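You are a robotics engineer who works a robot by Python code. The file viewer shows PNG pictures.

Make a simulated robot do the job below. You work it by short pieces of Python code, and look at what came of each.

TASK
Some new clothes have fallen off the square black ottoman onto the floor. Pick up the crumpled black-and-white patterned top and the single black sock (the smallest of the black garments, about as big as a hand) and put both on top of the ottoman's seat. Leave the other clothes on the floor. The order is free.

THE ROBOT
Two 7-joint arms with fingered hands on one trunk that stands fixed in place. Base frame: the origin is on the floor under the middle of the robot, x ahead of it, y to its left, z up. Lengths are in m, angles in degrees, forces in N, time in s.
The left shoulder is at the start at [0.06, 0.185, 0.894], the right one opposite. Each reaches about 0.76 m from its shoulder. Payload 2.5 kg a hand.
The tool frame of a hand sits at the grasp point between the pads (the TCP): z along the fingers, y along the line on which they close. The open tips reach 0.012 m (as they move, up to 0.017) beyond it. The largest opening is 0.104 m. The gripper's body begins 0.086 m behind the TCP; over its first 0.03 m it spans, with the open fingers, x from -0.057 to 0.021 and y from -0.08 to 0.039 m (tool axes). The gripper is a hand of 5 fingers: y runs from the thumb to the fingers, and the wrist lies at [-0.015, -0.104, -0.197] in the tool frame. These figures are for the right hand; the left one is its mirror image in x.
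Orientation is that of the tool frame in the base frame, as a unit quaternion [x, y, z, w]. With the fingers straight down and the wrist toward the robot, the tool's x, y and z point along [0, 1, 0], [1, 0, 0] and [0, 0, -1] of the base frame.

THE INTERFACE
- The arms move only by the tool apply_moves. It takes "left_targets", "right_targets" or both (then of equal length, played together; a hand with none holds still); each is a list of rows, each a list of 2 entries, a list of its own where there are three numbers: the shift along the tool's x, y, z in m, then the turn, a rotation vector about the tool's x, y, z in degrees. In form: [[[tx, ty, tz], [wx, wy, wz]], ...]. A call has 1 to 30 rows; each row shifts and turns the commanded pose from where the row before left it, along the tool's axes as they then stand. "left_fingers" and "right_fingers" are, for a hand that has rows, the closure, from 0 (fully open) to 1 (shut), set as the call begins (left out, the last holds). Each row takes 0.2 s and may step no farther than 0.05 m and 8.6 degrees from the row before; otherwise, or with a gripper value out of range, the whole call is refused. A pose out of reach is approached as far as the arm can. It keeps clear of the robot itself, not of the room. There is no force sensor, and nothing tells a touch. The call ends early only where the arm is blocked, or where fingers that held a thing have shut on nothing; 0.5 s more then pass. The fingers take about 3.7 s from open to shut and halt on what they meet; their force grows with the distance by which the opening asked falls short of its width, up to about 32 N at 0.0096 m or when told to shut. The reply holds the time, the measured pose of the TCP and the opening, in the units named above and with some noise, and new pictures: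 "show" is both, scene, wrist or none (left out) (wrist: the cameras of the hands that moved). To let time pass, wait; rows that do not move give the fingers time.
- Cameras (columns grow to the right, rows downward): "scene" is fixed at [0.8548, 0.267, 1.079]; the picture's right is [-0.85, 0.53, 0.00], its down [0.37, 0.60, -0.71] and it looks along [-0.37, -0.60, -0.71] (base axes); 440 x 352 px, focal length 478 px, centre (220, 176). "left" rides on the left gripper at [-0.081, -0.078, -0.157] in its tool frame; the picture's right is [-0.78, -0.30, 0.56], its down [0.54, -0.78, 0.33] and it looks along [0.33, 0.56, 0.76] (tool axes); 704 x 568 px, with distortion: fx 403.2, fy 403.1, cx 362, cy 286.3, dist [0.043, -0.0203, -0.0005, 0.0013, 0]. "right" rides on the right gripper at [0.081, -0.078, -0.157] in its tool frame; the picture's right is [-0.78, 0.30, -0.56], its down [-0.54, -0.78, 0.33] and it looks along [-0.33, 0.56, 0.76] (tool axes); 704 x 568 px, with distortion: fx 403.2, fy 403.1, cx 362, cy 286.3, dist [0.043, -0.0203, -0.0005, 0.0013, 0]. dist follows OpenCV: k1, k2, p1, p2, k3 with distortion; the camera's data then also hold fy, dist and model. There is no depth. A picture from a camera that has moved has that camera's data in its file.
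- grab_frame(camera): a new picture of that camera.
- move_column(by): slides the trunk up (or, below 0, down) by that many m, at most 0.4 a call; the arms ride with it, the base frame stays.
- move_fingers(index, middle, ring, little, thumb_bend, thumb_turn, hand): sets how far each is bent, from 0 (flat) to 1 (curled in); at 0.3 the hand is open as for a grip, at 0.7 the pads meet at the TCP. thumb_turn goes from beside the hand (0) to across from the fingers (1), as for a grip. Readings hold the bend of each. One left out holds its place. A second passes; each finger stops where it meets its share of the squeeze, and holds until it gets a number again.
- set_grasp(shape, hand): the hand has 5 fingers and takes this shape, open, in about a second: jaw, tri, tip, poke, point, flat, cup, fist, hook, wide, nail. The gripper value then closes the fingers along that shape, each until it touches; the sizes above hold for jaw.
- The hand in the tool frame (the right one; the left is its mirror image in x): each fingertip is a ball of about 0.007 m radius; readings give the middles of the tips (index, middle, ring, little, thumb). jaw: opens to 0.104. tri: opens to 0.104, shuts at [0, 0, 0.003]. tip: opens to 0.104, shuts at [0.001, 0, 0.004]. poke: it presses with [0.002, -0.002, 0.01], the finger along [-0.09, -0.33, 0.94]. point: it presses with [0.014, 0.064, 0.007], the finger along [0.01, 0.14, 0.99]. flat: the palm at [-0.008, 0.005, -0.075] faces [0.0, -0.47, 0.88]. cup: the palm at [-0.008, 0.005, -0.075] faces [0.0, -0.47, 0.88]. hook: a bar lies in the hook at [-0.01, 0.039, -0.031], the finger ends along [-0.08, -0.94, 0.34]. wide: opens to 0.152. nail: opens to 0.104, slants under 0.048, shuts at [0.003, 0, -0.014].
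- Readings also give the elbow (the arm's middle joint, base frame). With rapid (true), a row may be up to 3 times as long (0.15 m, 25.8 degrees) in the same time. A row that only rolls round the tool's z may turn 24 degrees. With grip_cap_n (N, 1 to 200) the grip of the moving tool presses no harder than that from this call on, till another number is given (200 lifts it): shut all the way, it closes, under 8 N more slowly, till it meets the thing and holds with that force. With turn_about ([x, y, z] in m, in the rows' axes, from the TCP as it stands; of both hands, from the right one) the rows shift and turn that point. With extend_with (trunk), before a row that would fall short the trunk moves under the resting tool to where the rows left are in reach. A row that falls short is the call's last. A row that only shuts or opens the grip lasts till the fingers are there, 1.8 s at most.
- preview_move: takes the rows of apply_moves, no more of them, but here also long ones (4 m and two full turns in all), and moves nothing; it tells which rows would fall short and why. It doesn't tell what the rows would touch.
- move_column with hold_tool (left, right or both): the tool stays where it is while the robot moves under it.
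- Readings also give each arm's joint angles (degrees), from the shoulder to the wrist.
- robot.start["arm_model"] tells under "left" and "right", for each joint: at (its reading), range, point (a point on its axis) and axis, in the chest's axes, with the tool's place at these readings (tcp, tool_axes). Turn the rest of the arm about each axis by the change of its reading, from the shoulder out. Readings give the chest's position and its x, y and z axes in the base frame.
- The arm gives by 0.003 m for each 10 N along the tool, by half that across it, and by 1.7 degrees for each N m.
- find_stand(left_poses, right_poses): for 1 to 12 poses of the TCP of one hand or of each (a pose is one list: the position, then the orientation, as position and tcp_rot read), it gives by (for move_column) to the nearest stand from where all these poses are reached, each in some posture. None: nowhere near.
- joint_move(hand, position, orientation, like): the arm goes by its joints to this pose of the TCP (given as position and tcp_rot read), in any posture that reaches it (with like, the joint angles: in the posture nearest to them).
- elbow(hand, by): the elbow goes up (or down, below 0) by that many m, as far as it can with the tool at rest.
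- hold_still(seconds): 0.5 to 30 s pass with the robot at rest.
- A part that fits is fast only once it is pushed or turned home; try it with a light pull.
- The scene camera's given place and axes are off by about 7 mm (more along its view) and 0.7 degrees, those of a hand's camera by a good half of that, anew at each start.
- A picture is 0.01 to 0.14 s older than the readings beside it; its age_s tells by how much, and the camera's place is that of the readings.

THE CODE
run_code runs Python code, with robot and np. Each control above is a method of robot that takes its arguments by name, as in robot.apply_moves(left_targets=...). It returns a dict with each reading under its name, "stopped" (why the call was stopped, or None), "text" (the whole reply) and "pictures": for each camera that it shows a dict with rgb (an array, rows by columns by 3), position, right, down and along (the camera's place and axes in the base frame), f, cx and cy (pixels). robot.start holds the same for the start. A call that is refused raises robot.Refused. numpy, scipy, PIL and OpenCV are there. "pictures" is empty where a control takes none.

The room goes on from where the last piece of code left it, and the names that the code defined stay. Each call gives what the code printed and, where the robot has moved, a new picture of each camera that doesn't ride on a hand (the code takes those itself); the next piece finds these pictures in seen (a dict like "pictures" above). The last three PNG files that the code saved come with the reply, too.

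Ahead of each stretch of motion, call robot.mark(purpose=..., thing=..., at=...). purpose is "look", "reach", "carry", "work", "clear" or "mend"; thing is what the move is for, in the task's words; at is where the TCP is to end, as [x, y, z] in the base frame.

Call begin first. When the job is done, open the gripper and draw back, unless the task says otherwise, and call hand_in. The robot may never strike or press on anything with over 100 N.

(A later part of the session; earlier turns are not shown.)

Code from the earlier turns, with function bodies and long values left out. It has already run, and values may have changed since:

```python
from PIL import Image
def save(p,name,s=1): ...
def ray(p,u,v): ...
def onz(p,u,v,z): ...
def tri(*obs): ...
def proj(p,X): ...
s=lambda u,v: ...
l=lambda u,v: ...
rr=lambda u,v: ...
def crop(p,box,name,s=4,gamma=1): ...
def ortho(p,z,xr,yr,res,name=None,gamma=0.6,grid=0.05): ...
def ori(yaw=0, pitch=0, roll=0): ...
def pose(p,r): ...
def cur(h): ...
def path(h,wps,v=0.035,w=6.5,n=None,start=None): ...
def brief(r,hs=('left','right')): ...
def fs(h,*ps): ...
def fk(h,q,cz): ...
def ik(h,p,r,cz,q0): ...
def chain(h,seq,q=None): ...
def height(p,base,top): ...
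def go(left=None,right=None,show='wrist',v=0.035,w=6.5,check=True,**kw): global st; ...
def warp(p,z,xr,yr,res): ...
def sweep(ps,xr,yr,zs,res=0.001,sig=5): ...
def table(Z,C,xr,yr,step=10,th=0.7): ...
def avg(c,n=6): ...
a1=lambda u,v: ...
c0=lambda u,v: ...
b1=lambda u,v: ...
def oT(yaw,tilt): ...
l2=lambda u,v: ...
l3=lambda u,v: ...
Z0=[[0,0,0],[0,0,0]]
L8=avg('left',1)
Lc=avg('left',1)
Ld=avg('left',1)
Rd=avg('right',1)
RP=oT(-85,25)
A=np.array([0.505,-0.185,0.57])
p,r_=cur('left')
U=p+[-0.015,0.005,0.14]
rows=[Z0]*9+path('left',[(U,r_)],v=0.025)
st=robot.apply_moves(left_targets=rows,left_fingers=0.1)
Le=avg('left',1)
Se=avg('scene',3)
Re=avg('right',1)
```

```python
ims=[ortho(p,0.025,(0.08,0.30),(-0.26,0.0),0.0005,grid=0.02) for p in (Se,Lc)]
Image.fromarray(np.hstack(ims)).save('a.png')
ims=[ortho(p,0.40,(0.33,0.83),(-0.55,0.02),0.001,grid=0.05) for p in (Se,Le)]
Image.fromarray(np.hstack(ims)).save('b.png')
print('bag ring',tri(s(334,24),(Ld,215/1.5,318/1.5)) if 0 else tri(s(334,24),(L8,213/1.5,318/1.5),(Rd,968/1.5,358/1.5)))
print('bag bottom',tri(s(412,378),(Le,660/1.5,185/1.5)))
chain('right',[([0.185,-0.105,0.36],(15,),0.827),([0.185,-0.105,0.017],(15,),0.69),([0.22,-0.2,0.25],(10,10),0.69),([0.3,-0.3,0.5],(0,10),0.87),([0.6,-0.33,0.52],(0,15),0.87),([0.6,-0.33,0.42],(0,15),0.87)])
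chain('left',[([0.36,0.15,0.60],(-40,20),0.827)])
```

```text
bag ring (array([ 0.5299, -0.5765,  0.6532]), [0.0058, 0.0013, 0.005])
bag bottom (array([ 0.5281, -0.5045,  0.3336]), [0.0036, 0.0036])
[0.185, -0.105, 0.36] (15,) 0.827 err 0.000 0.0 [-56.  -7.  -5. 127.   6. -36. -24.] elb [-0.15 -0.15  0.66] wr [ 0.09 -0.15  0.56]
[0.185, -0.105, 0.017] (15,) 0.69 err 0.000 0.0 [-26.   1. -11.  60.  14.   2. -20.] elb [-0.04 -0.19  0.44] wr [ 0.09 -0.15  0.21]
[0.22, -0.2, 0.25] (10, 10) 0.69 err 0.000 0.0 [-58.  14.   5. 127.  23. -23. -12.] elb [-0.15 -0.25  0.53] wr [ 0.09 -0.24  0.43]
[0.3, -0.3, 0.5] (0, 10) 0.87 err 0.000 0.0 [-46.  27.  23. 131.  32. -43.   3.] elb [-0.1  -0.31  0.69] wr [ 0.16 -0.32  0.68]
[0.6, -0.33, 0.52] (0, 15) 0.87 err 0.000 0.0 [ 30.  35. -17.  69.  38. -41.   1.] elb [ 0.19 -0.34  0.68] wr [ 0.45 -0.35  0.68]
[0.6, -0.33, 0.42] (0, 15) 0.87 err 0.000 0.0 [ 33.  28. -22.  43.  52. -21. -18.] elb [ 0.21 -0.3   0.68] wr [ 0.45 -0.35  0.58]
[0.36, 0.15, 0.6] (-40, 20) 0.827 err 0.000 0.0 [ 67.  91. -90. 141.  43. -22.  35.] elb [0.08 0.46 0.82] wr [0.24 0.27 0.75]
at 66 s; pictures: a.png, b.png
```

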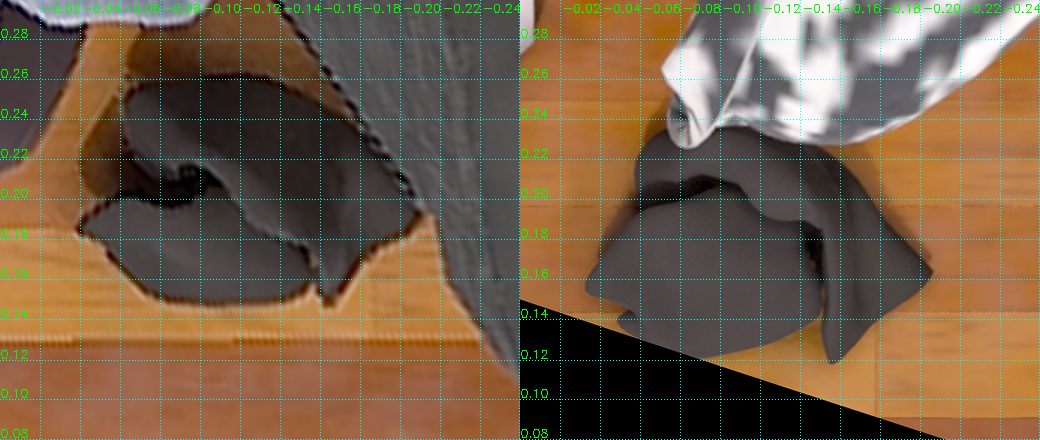

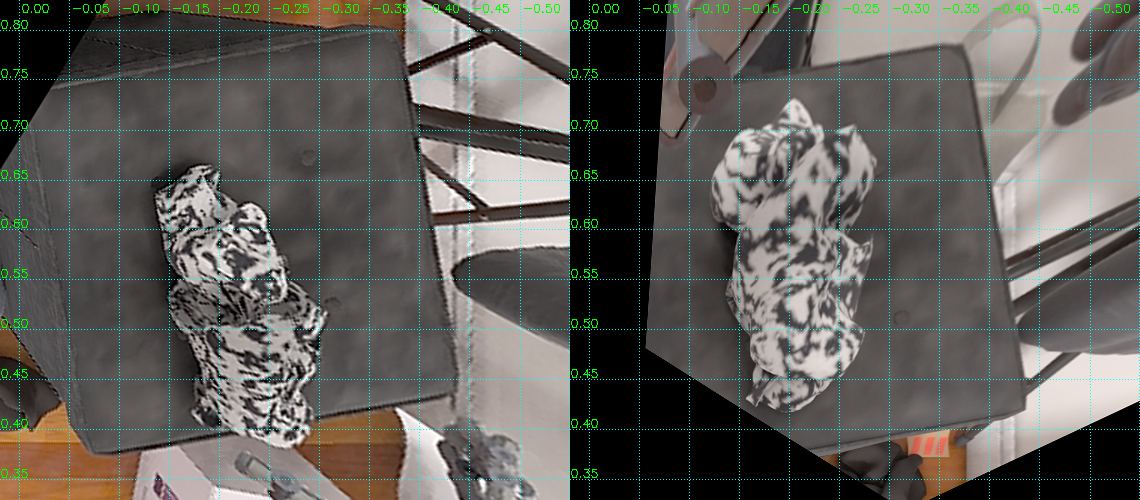

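```python
RS=ori(92); Hs=np.array([0.18,-0.112,0.29])
chain('right',[([0.22,-0.22,0.39],(45,),0.827),(Hs.tolist(),(92,),0.827),([0.18,-0.112,0.016],(92,),0.68)])
robot.mark(purpose='reach',thing='black sock',at=[0.18,-0.112,0.14])
st=robot.set_grasp(shape='wide',hand='right')
r=go(left=[([0.40,0.08,0.56],oT(-70,25))],right=[(Hs,RS)],v=0.035,w=7.5)
if r and not r['stopped']:
    Rf=avg('right',2)
    st=robot.move_column(by=-0.15); brief(st)
    Rg=avg('right',2); Sg=avg('scene',2)
    crop(Rg,(0,0,704,568),'a.png',1.5,0.6)
    ims=[ortho(p,0.025,(0.08,0.30),(-0.24,0.02),0.0005,grid=0.02,gamma=0.5) for p in (Rf,Rg)]
    Image.fromarray(np.hstack(ims)).save('b.png')
    crop(Rf,(0,0,704,568),'c.png',1.5,0.6)
```

```text
[0.22, -0.22, 0.39] (45,) 0.827 err 0.000 0.0 [-50.  44.   7. 124.  59. -39. -40.] elb [-0.07 -0.38  0.69] wr [ 0.16 -0.3   0.59]
[0.18, -0.112, 0.29] (92,) 0.827 err 0.000 0.0 [-15.  41. -37. 101.  63. -47. -77.] elb [ 0.02 -0.35  0.62] wr [ 0.2  -0.22  0.49]
[0.18, -0.112, 0.016] (92,) 0.68 err 0.000 0.0 [  -5.   21.  -36.   55.   79.  -42. -114.] elb [ 0.05 -0.27  0.42] wr [ 0.2  -0.22  0.21]
t 70.1 stopped None chest [0.0005, -0.001, 0.8278]
left [0.3998, 0.0797, 0.5618] [0.963, 0.164, 0.212, -0.038] w 0.1368 bend [0.2, 0.21, 0.19, 0.08, 0.0, 1.0] q [62.6, 56.3, -80.3, 131.1, 43.2, -54.3, 3.2] elb [0.2083, 0.3991, 0.7582]
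right [0.1803, -0.1116, 0.2901] [-0.018, 1.0, 0.0, 0.0] w 0.1518 bend [0.14, 0.16, 0.13, 0.01, 0.0, 1.0] q [-18.4, 36.8, -31.0, 100.6, 61.5, -51.4, -79.7] elb [0.0064, -0.3404, 0.6137]
t 72.5 stopped None chest [-0.0002, 0.0006, 0.6779]
left [0.4008, 0.08, 0.412] [0.962, 0.169, 0.212, -0.04] w 0.1368 bend [0.2, 0.21, 0.19, 0.08, 0.0, 1.0] q [63.4, 56.2, -80.7, 131.3, 43.2, -54.7, 4.2] elb [0.2101, 0.3996, 0.6061]
right [0.1804, -0.1112, 0.1392] [-0.018, 1.0, -0.001, 0.0] w 0.1518 bend [0.14, 0.16, 0.13, 0.01, 0.0, 1.0] q [-18.7, 36.8, -30.6, 101.0, 61.2, -51.6, -79.5] elb [0.0044, -0.3374, 0.4586]
at 72 s; pictures: scene, a.png, b.png, c.png
```

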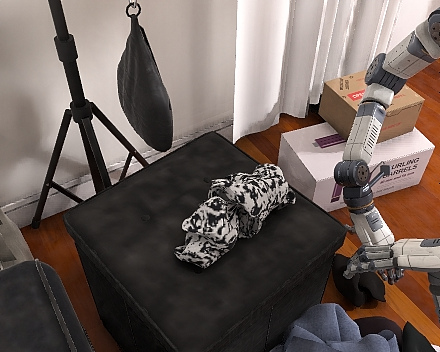

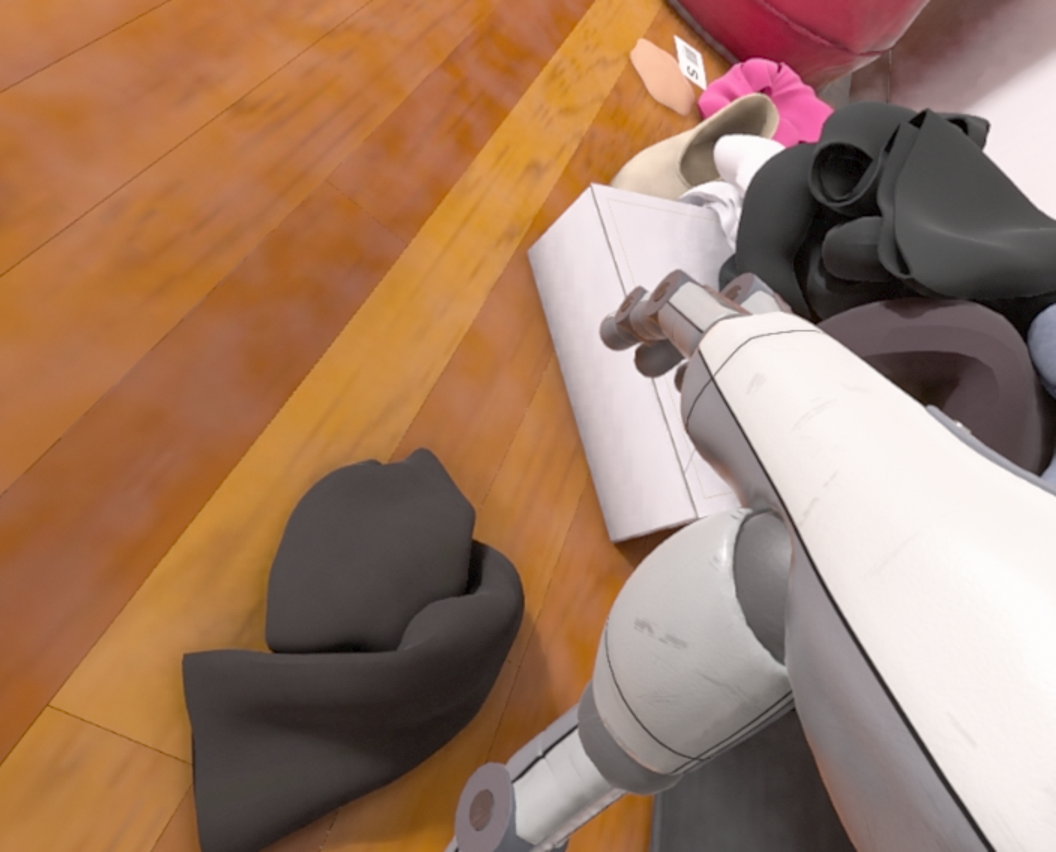

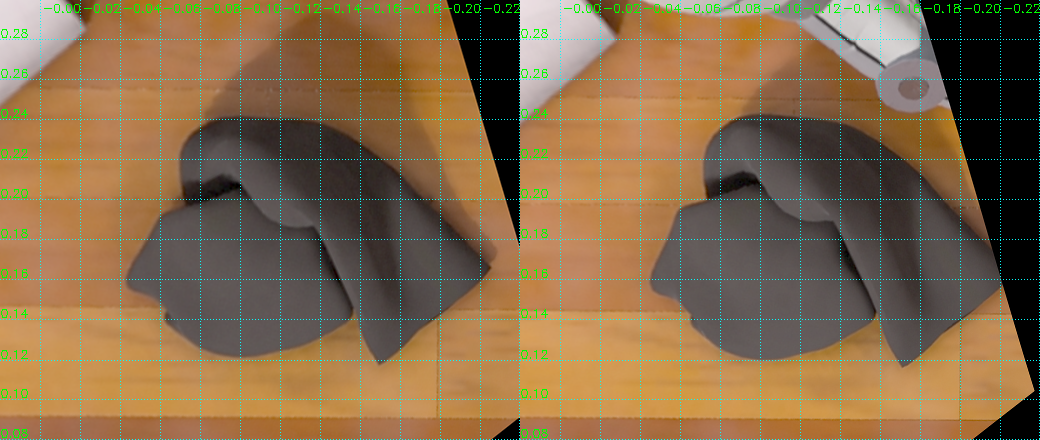

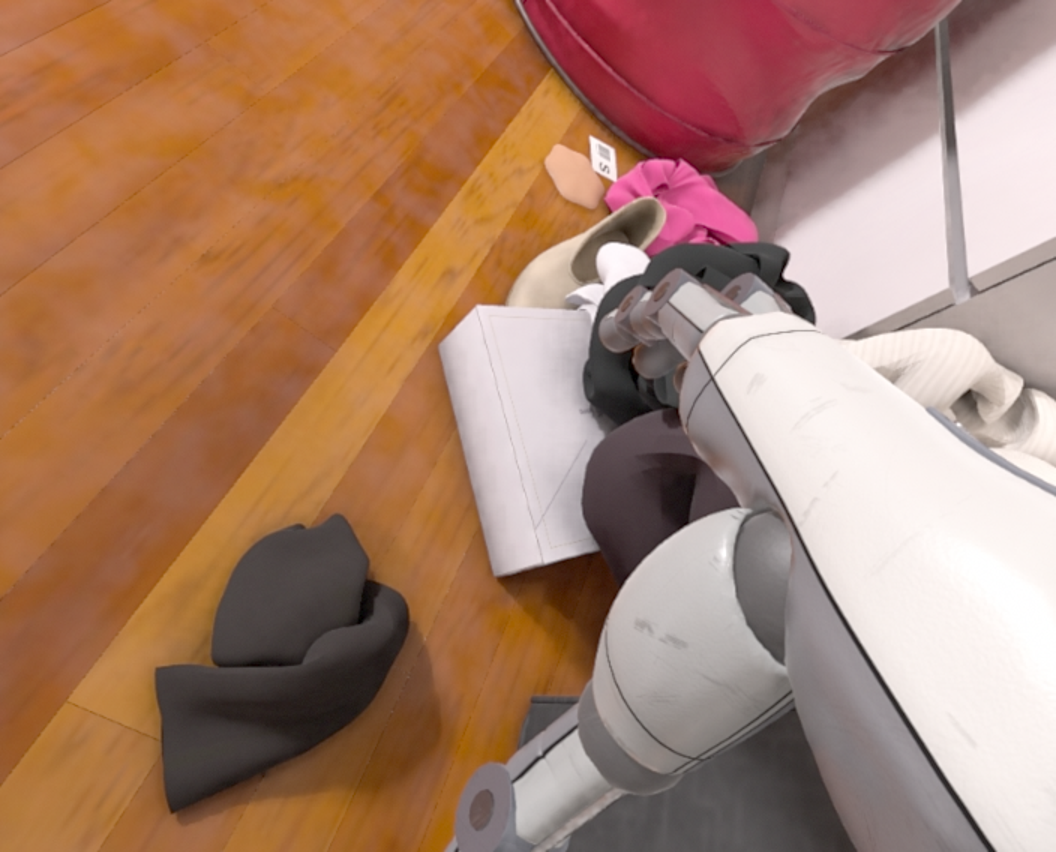

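```python
RS=ori(100); Gs=np.array([0.183,-0.112,0.016])
robot.mark(purpose='reach',thing='black sock',at=Gs.tolist())
r=go(right=[(Gs,RS)],v=0.022)
Rh=avg('right',1); crop(Rh,(0,0,704,568),'a.png',1.5,0.55)
if r and not r['stopped'] and abs(st['right_position'][2]-0.016)<0.004:
    st=robot.apply_moves(right_targets=[Z0]*15,right_fingers=1.0); brief(st,['right']); print(st['right_fingertips'])
Ri=avg('right',1); Si=avg('scene',1)
crop(Ri,(0,0,704,568),'b.png',1.5,0.55); crop(Si,(290,200,440,352),'c.png',6,0.6)
```

```text
NOT MOVED right hand would fall short: row 5, 6, 7, 8 (row 5: the arm would meet the robot's body; short by 0.009 m and 1.0 degrees; no clear posture reaches the last pose from here; with extend_with the robot looks for a place from which the rows are in reach)
right fingertips at the last pose, as now bent (base frame): [[0.163, -0.032, 0.03], [0.18, -0.028, 0.03], [0.196, -0.024, 0.033], [0.214, -0.029, 0.051], [0.198, -0.195, 0.031]]
at 72 s; pictures: scene, a.png, b.png, c.png
```

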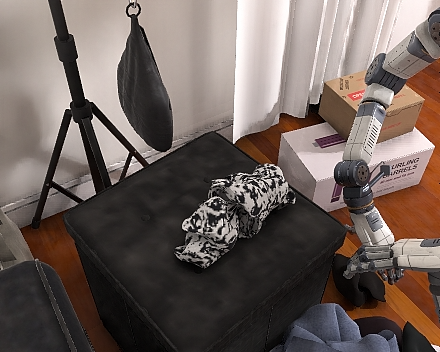

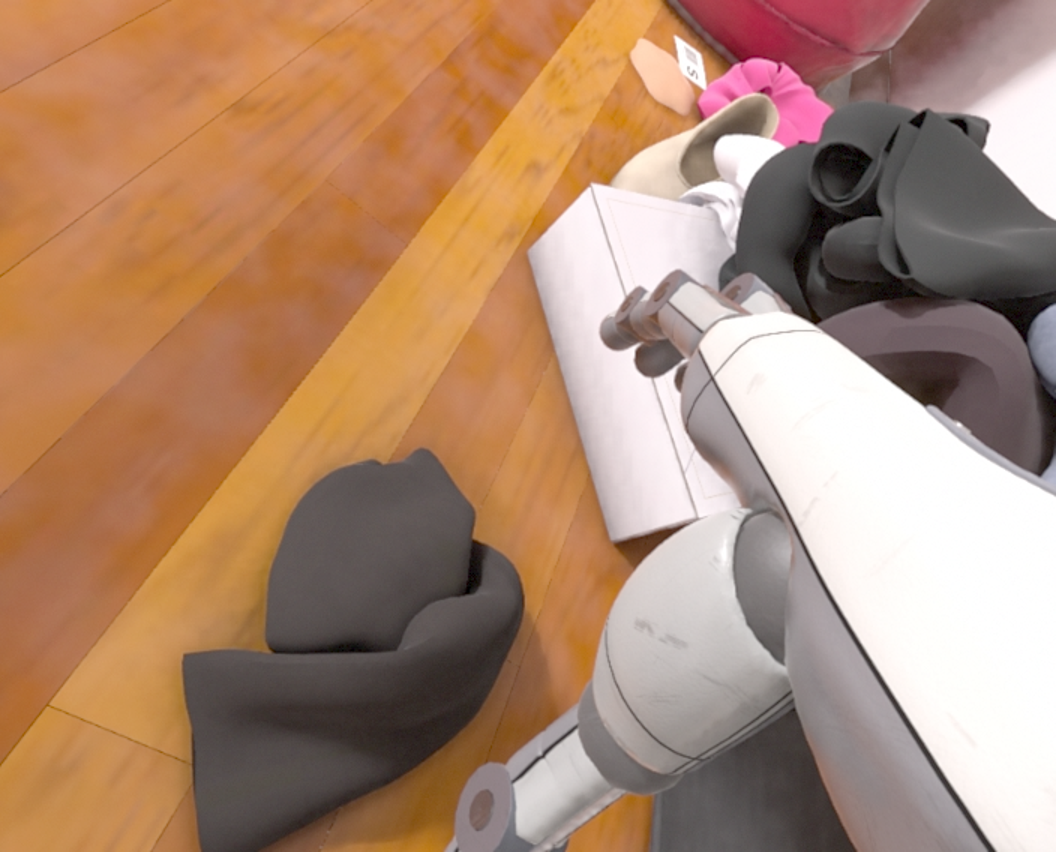

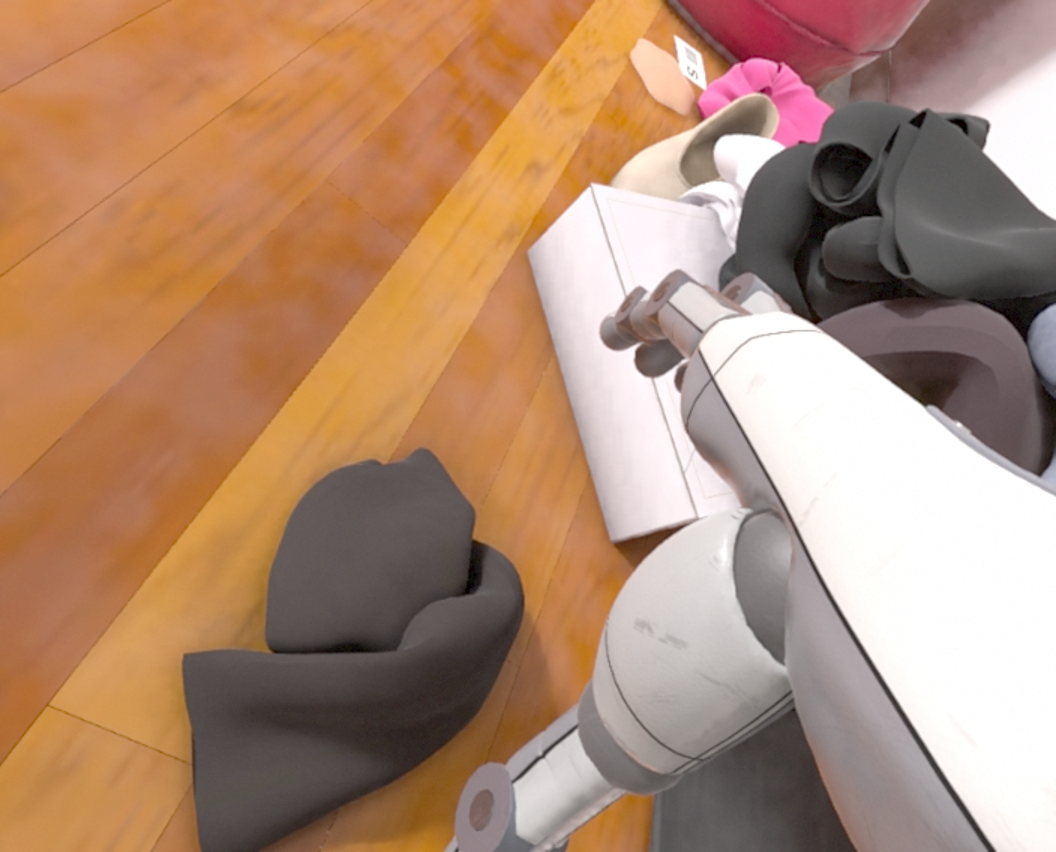

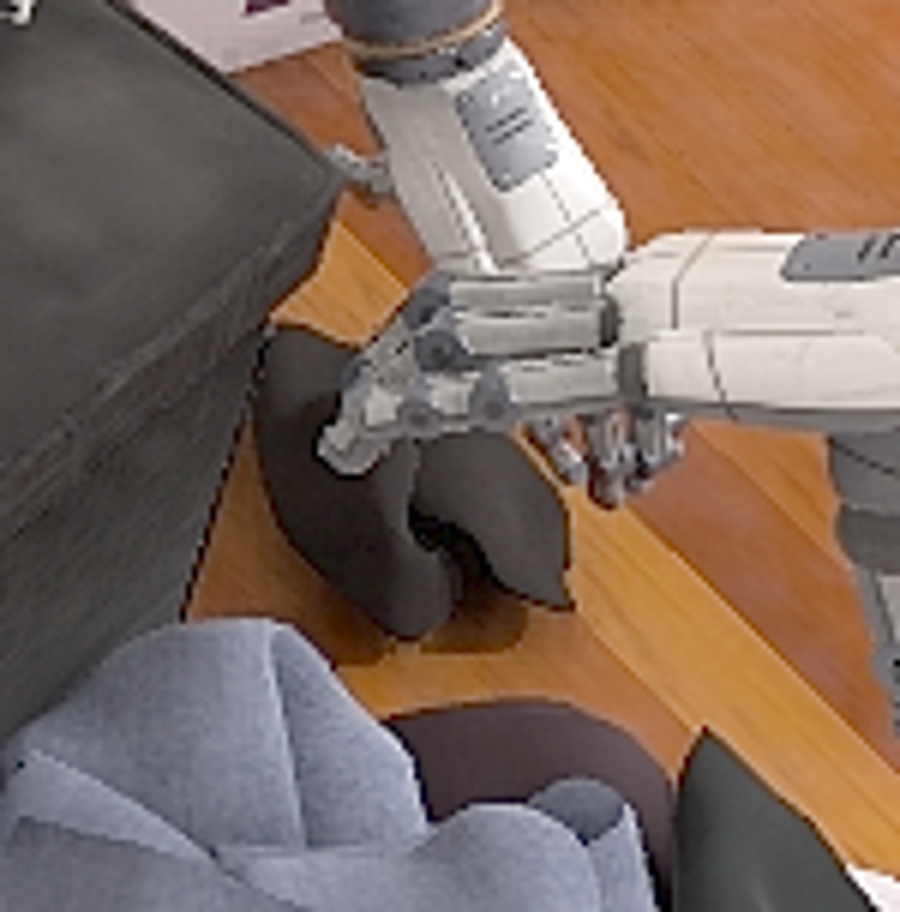

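```python
def pv(h,wps,v=0.022):
    t=robot.preview_move(**{h+'_targets':path(h,wps,v=v,w=7.5)})['text'].split('\n')[0]
    return 'ok' if t.startswith('every') else t[29:130]
for yaw in [100,92,75,60,40,20,0]:
    for x in [0.183,0.195,0.21]:
        print(yaw,x,pv('right',[([x,-0.112,0.016],ori(yaw))]))
```

```text
100 0.183 row 5, 6, 7, 8 (row 5: the arm would meet the robot's body; short by 0.009 m and 1.0 degrees; no clea
100 0.195 row 5, 6, 7, 8 (row 5: the arm would meet the robot's body; short by 0.007 m and 0.0 degrees; no clea
100 0.21 ok
92 0.183 row 5, 6, 7, 8 (row 5: the arm would meet the robot's body; short by 0.007 m and 0.0 degrees; no clea
92 0.195 ok
92 0.21 ok
75 0.183 ok
75 0.195 ok
75 0.21 ok
60 0.183 ok
60 0.195 ok
60 0.21 ok
40 0.183 ok
40 0.195 ok
40 0.21 ok
20 0.183 row 11, 12 (row 11: the arm would meet the robot's body; short by 0.004 m and 2.0 degrees; no clear p
20 0.195 ok
20 0.21 ok
0 0.183 row 11, 12, 13, 14, 15 (row 11: the arm would meet the robot's body; short by 0.005 m and 3.0 degrees
0 0.195 row 12, 13, 14, 15 (row 12: the arm would meet the robot's body; short by 0.009 m and 6.0 degrees; no
0 0.21 row 13, 14, 15 (row 13: the arm would meet the robot's body; short by 0.009 m and 7.0 degrees; no cle
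at 72 s; pictures: scene
```

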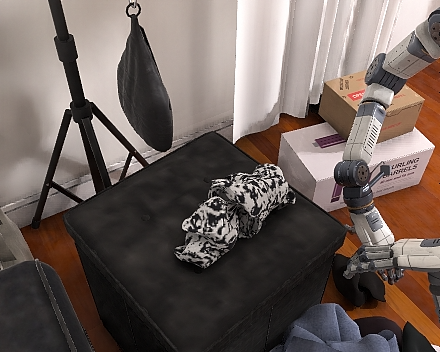

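```python
RS=ori(82); Gs=np.array([0.191,-0.115,0.016])
robot.mark(purpose='reach',thing='black sock',at=Gs.tolist())
r=go(right=[(Gs,RS)],v=0.022)
Rh=avg('right',1); crop(Rh,(0,0,704,568),'a.png',1.5,0.55)
if r and not r['stopped'] and abs(st['right_position'][2]-0.016)<0.004:
    st=robot.apply_moves(right_targets=[Z0]*15,right_fingers=1.0); brief(st,['right']); print(st['right_fingertips'])
Ri=avg('right',1); Si=avg('scene',1)
crop(Ri,(0,0,704,568),'b.png',1.5,0.55); crop(Si,(290,200,440,352),'c.png',6,0.6)
```

```text
t 74.5 stopped None chest [-0.0002, 0.0006, 0.6778]
right [0.1913, -0.1148, 0.0155] [0.068, 0.998, 0.0, -0.001] w 0.1518 bend [0.14, 0.16, 0.13, 0.01, 0.0, 1.0] q [-8.2, 19.9, -30.7, 57.6, 77.6, -38.7, -109.1] elb [0.0402, -0.2674, 0.4228]
t 82.8 stopped None chest [-0.0002, 0.0006, 0.6778]
right [0.1914, -0.1162, 0.0169] [0.072, 0.997, 0.003, 0.001] w 0.0059 bend [0.72, 0.72, 0.71, 0.35, 0.55, 1.0] q [-8.6, 20.0, -30.3, 58.0, 78.1, -38.6, -109.4] elb [0.0411, -0.2681, 0.4207]
[[0.0057, -0.002, 0.0024], [-0.0102, -0.002, 0.0031], [-0.0275, 0.0008, 0.0001], [-0.0428, 0.0532, -0.0168], [-0.0004, -0.0263, 0.0022]]
at 83 s; pictures: scene, a.png, b.png, c.png
```

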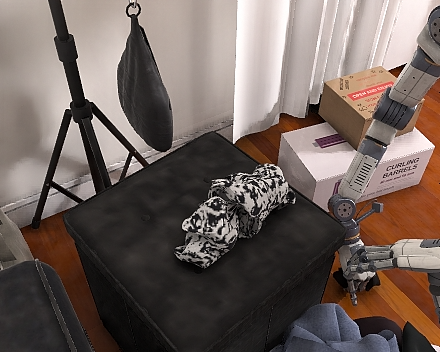

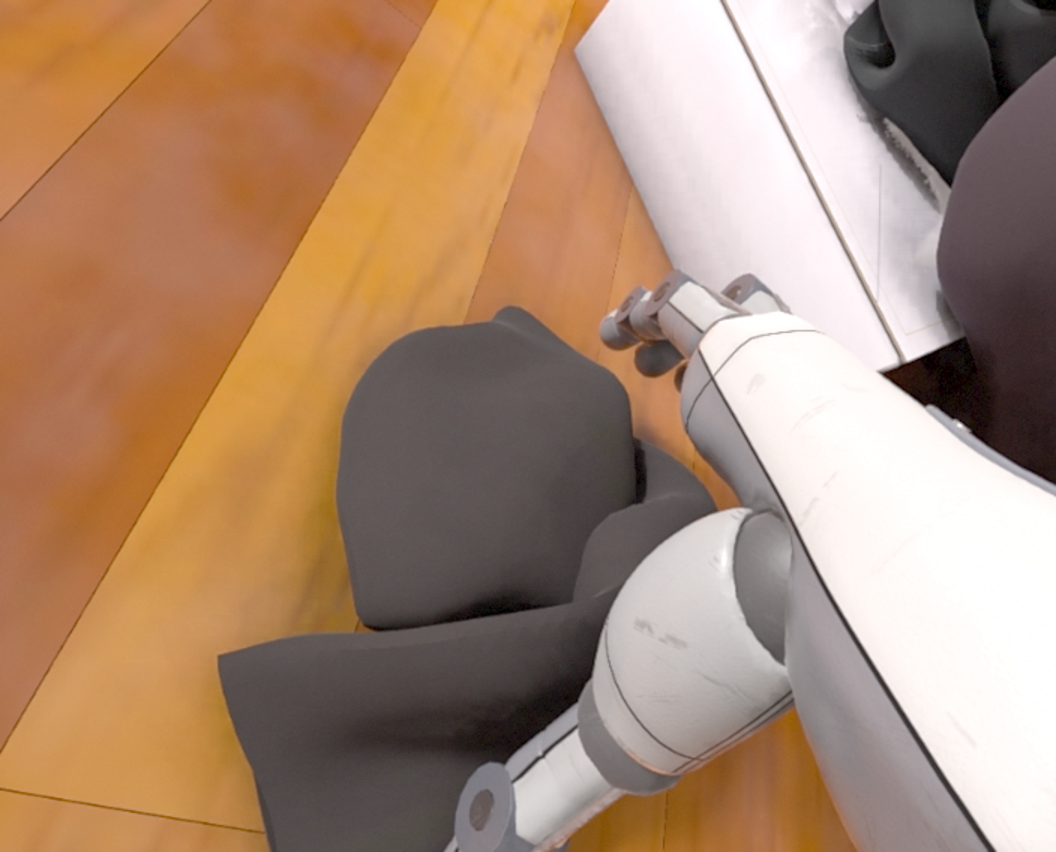

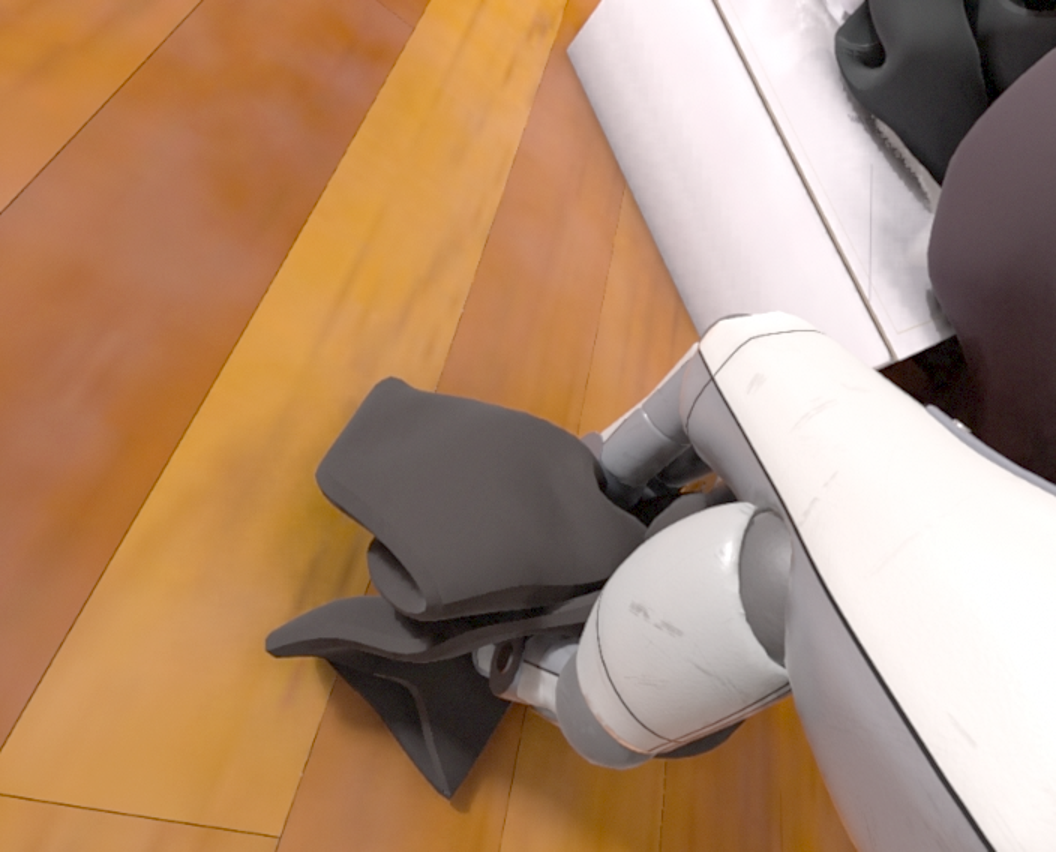

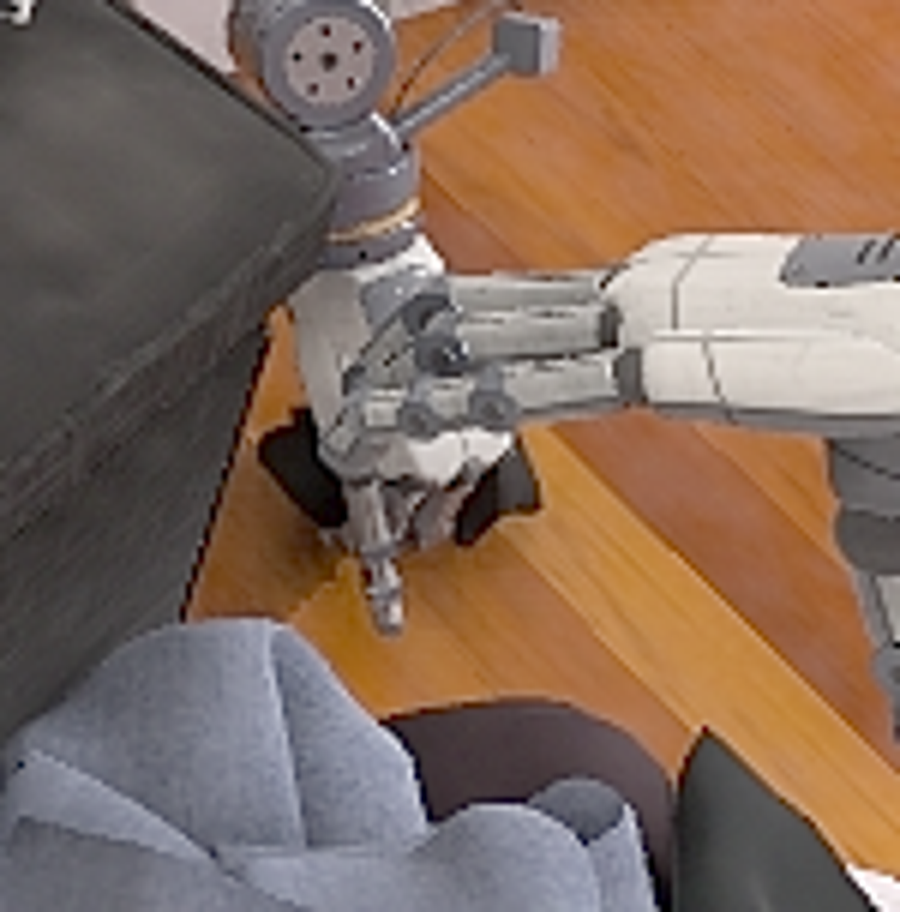

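```python
U=np.array([0.26,-0.27,0.27])
robot.mark(purpose='carry',thing='black sock',at=U.tolist())
r=go(right=[([0.198,-0.125,0.08],ori(80)),(U,ori(35,5))],v=0.018,w=4)
print(st['right_fingertips'])
Ri=avg('right',1); Si=avg('scene',1)
crop(Ri,(0,0,704,568),'b.png',1.5,0.55); crop(Si,(220,100,440,352),'c.png',4,0.6)
```

```text
t 87.2 stopped None chest [-0.0002, 0.0006, 0.6783]
right [0.2613, -0.2678, 0.2694] [0.459, 0.887, 0.036, 0.021] w 0.0026 bend [0.72, 0.72, 0.71, 0.45, 0.58, 1.0] q [-50.3, 44.2, 18.1, 121.2, 70.2, -38.4, -40.9] elb [-0.0752, -0.378, 0.5411]
[[0.0057, -0.002, 0.0024], [-0.0102, -0.002, 0.0031], [-0.0275, 0.0008, 0.0001], [-0.0433, 0.0409, -0.0118], [-0.0071, -0.0259, 0.0018]]
at 87 s; pictures: scene, b.png, c.png
```

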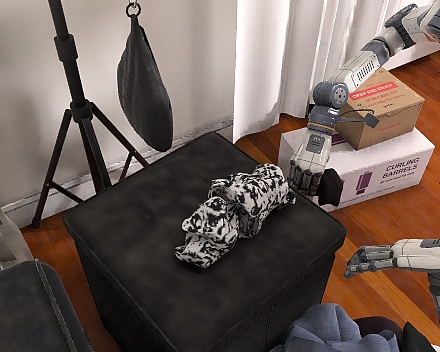

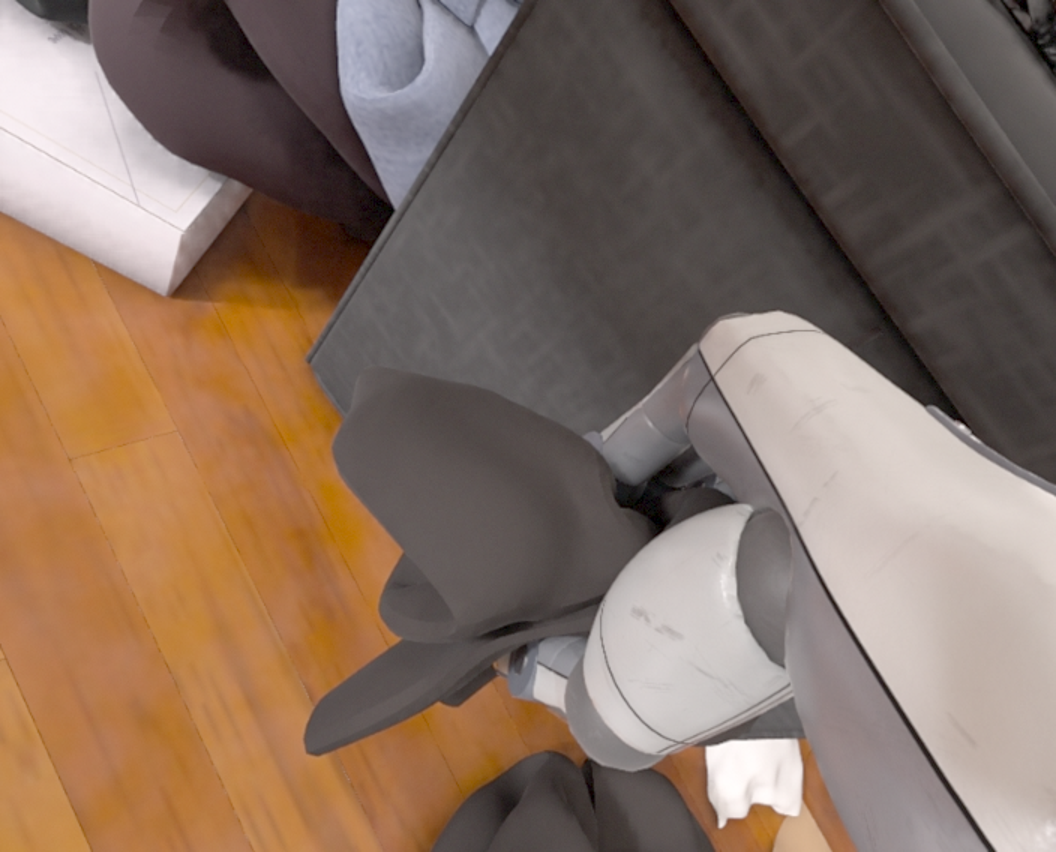

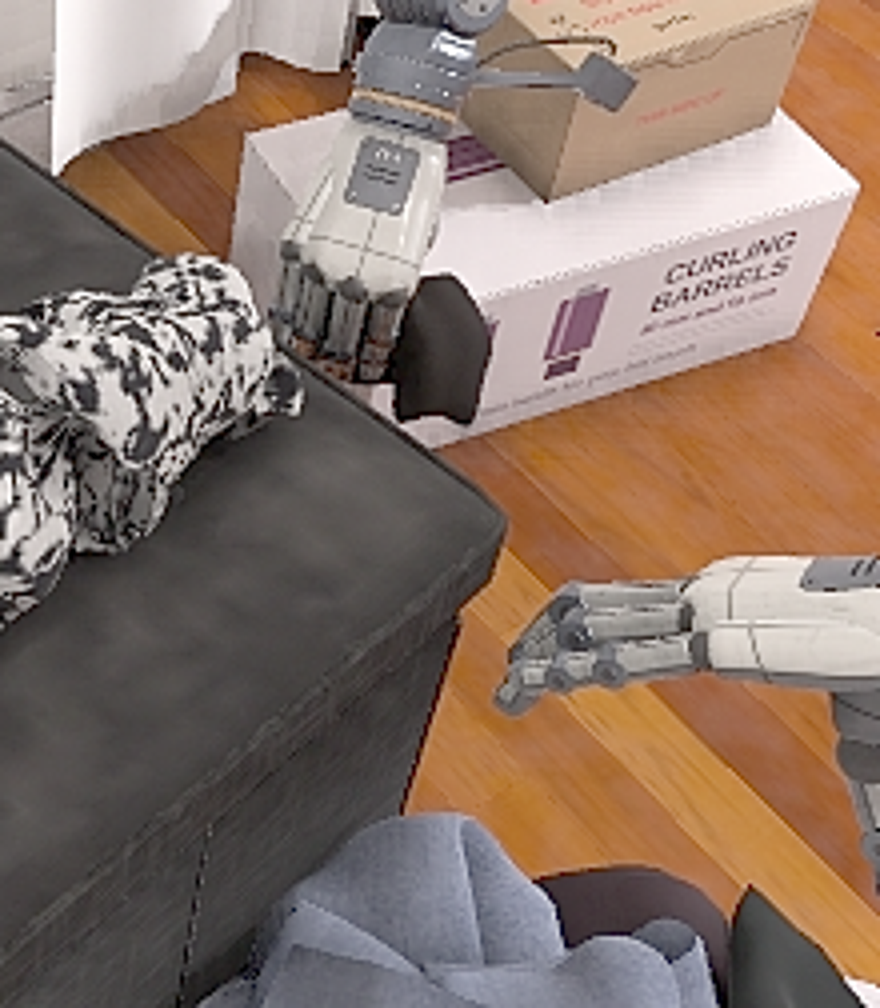

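```python
A=np.array([0.595,-0.337,0.415]); RA=ori(10,10)
robot.mark(purpose='carry',thing='black sock',at=A.tolist())
st=robot.move_column(by=0.16); brief(st,['right'])
if not st['stopped']:
    r=go(right=[([0.34,-0.32,0.50],ori(24,8)),([0.45,-0.345,0.51],ori(14,10)),([0.565,-0.34,0.48],RA),(A,RA)],v=0.02,w=4)
print(st['right_fingertips'])
Ri=avg('right',1); Si=avg('scene',1); Li=avg('left',1)
crop(Ri,(0,0,704,568),'b.png',1.5,0.55); crop(Si,(0,0,440,352),'c.png',2.5,0.5); crop(Li,(0,0,704,568),'a.png',1.5,0.55)
```

```text
t 89.8 stopped None chest [0.0002, -0.001, 0.8374]
right [0.261, -0.2671, 0.4297] [0.459, 0.887, 0.036, 0.022] w 0.0026 bend [0.72, 0.72, 0.71, 0.45, 0.58, 1.0] q [-50.6, 44.2, 18.3, 121.3, 70.3, -38.3, -41.1] elb [-0.0729, -0.3785, 0.7014]
t 95.0 stopped None chest [-0.0015, 0.0011, 0.8376]
right [0.596, -0.3386, 0.4256] [0.642, 0.762, 0.064, 0.056] w 0.0026 bend [0.72, 0.72, 0.71, 0.45, 0.58, 1.0] q [37.6, 30.9, -18.9, 44.3, 60.1, -37.5, -33.3] elb [0.217, -0.3205, 0.6639]
[[0.006, -0.0029, 0.0014], [-0.0102, -0.002, 0.0031], [-0.0275, 0.0008, 0.0001], [-0.0433, 0.0409, -0.0118], [-0.0084, -0.0262, 0.0015]]
at 95 s; pictures: scene, b.png, c.png, a.png
```

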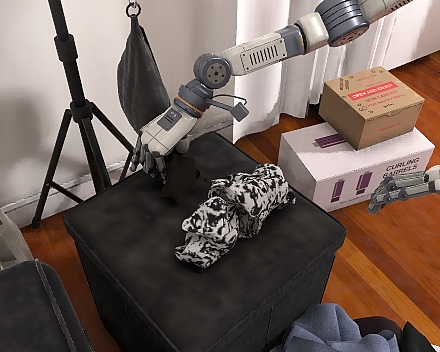

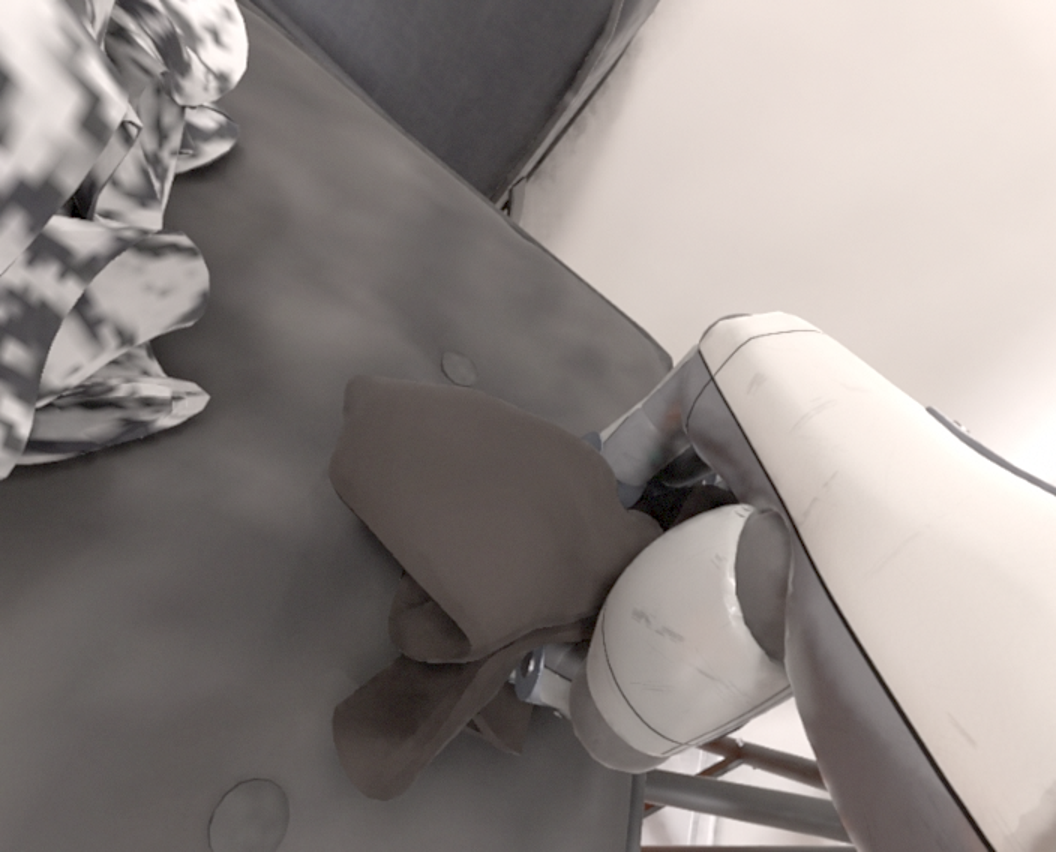

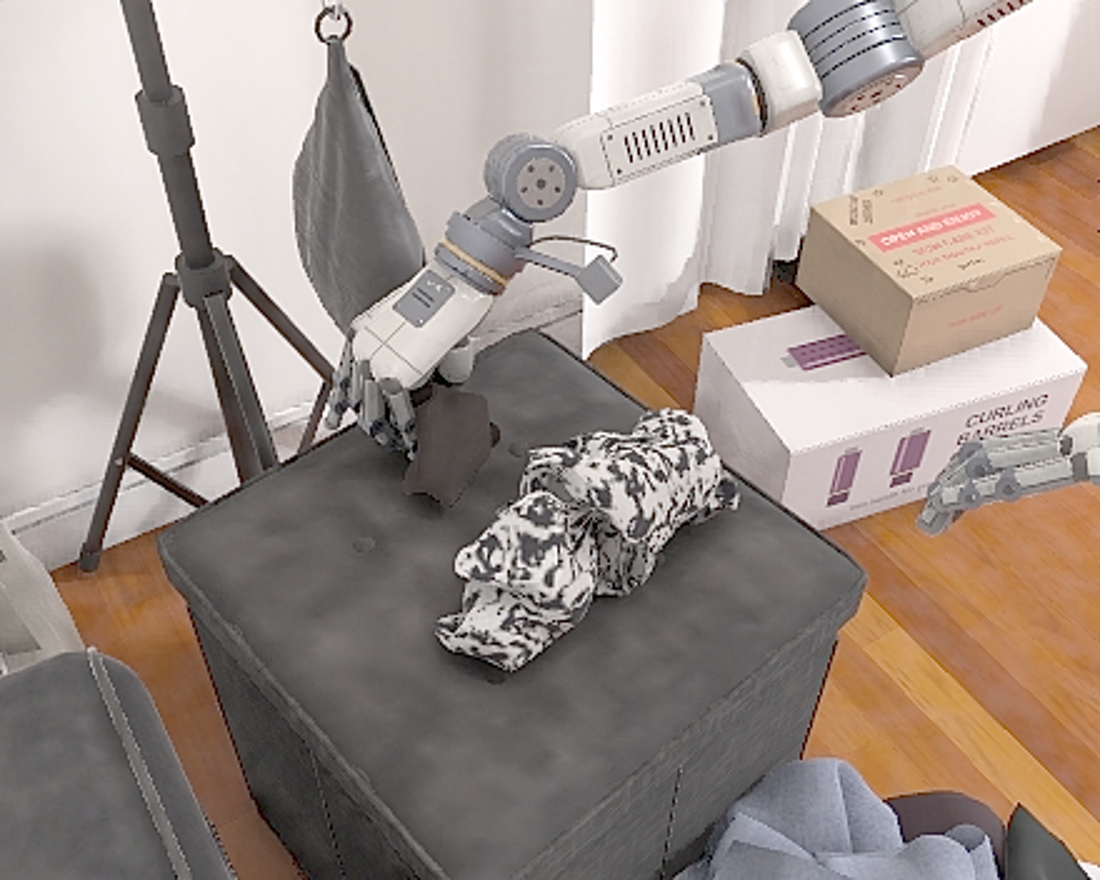

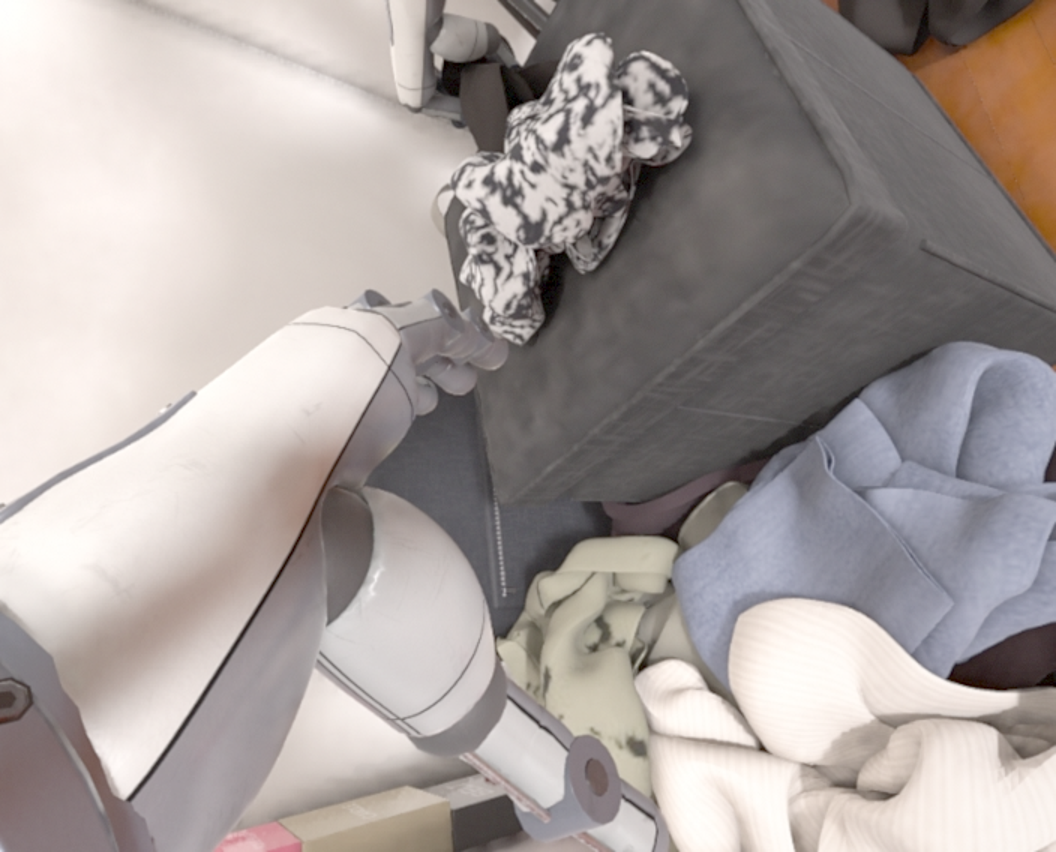

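```python
B=A+[0,0.012,0.004]; U=np.array([0.575,-0.335,0.55])
robot.mark(purpose='clear',thing='black sock',at=U.tolist())
rows=path('right',[(B,RA)],n=3,start=(A,RA))+[Z0]*8+path('right',[(U,RA)],v=0.025,start=(B,RA))
print(robot.preview_move(right_targets=rows)['text'])
st=robot.apply_moves(right_targets=rows,right_fingers=0.15); brief(st)
Ri=avg('right',1); Si=avg('scene',2); Li=avg('left',1)
crop(Ri,(0,0,704,568),'b.png',1.5,0.55); crop(Si,(0,0,440,352),'c.png',2.5,0.5)
ims=[ortho(p,0.40,(0.33,0.83),(-0.55,0.02),0.001,grid=0.05,gamma=0.45) for p in (Si,Ri)]
Image.fromarray(np.hstack(ims)).save('a.png')
```

```text
every row is in reach
right fingertips at the last pose, as now bent (base frame): [[0.572, -0.329, 0.547], [0.576, -0.345, 0.546], [0.581, -0.362, 0.549], [0.621, -0.37, 0.568], [0.552, -0.347, 0.544]]
t 99.4 stopped None chest [0.0002, 0.0003, 0.8376]
left [0.4016, 0.0788, 0.5722] [0.962, 0.168, 0.211, -0.04] w 0.1368 bend [0.2, 0.21, 0.19, 0.08, 0.0, 1.0] q [63.7, 56.2, -81.1, 131.3, 43.1, -54.6, 4.4] elb [0.211, 0.3985, 0.7647]
right [0.5756, -0.335, 0.5501] [0.64, 0.764, 0.065, 0.056] w 0.1295 bend [0.23, 0.23, 0.21, 0.15, 0.0, 1.0] q [33.8, 43.3, -15.7, 76.3, 53.2, -56.9, -9.8] elb [0.1856, -0.3667, 0.6812]
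at 99 s; pictures: scene, b.png, c.png, a.png
```

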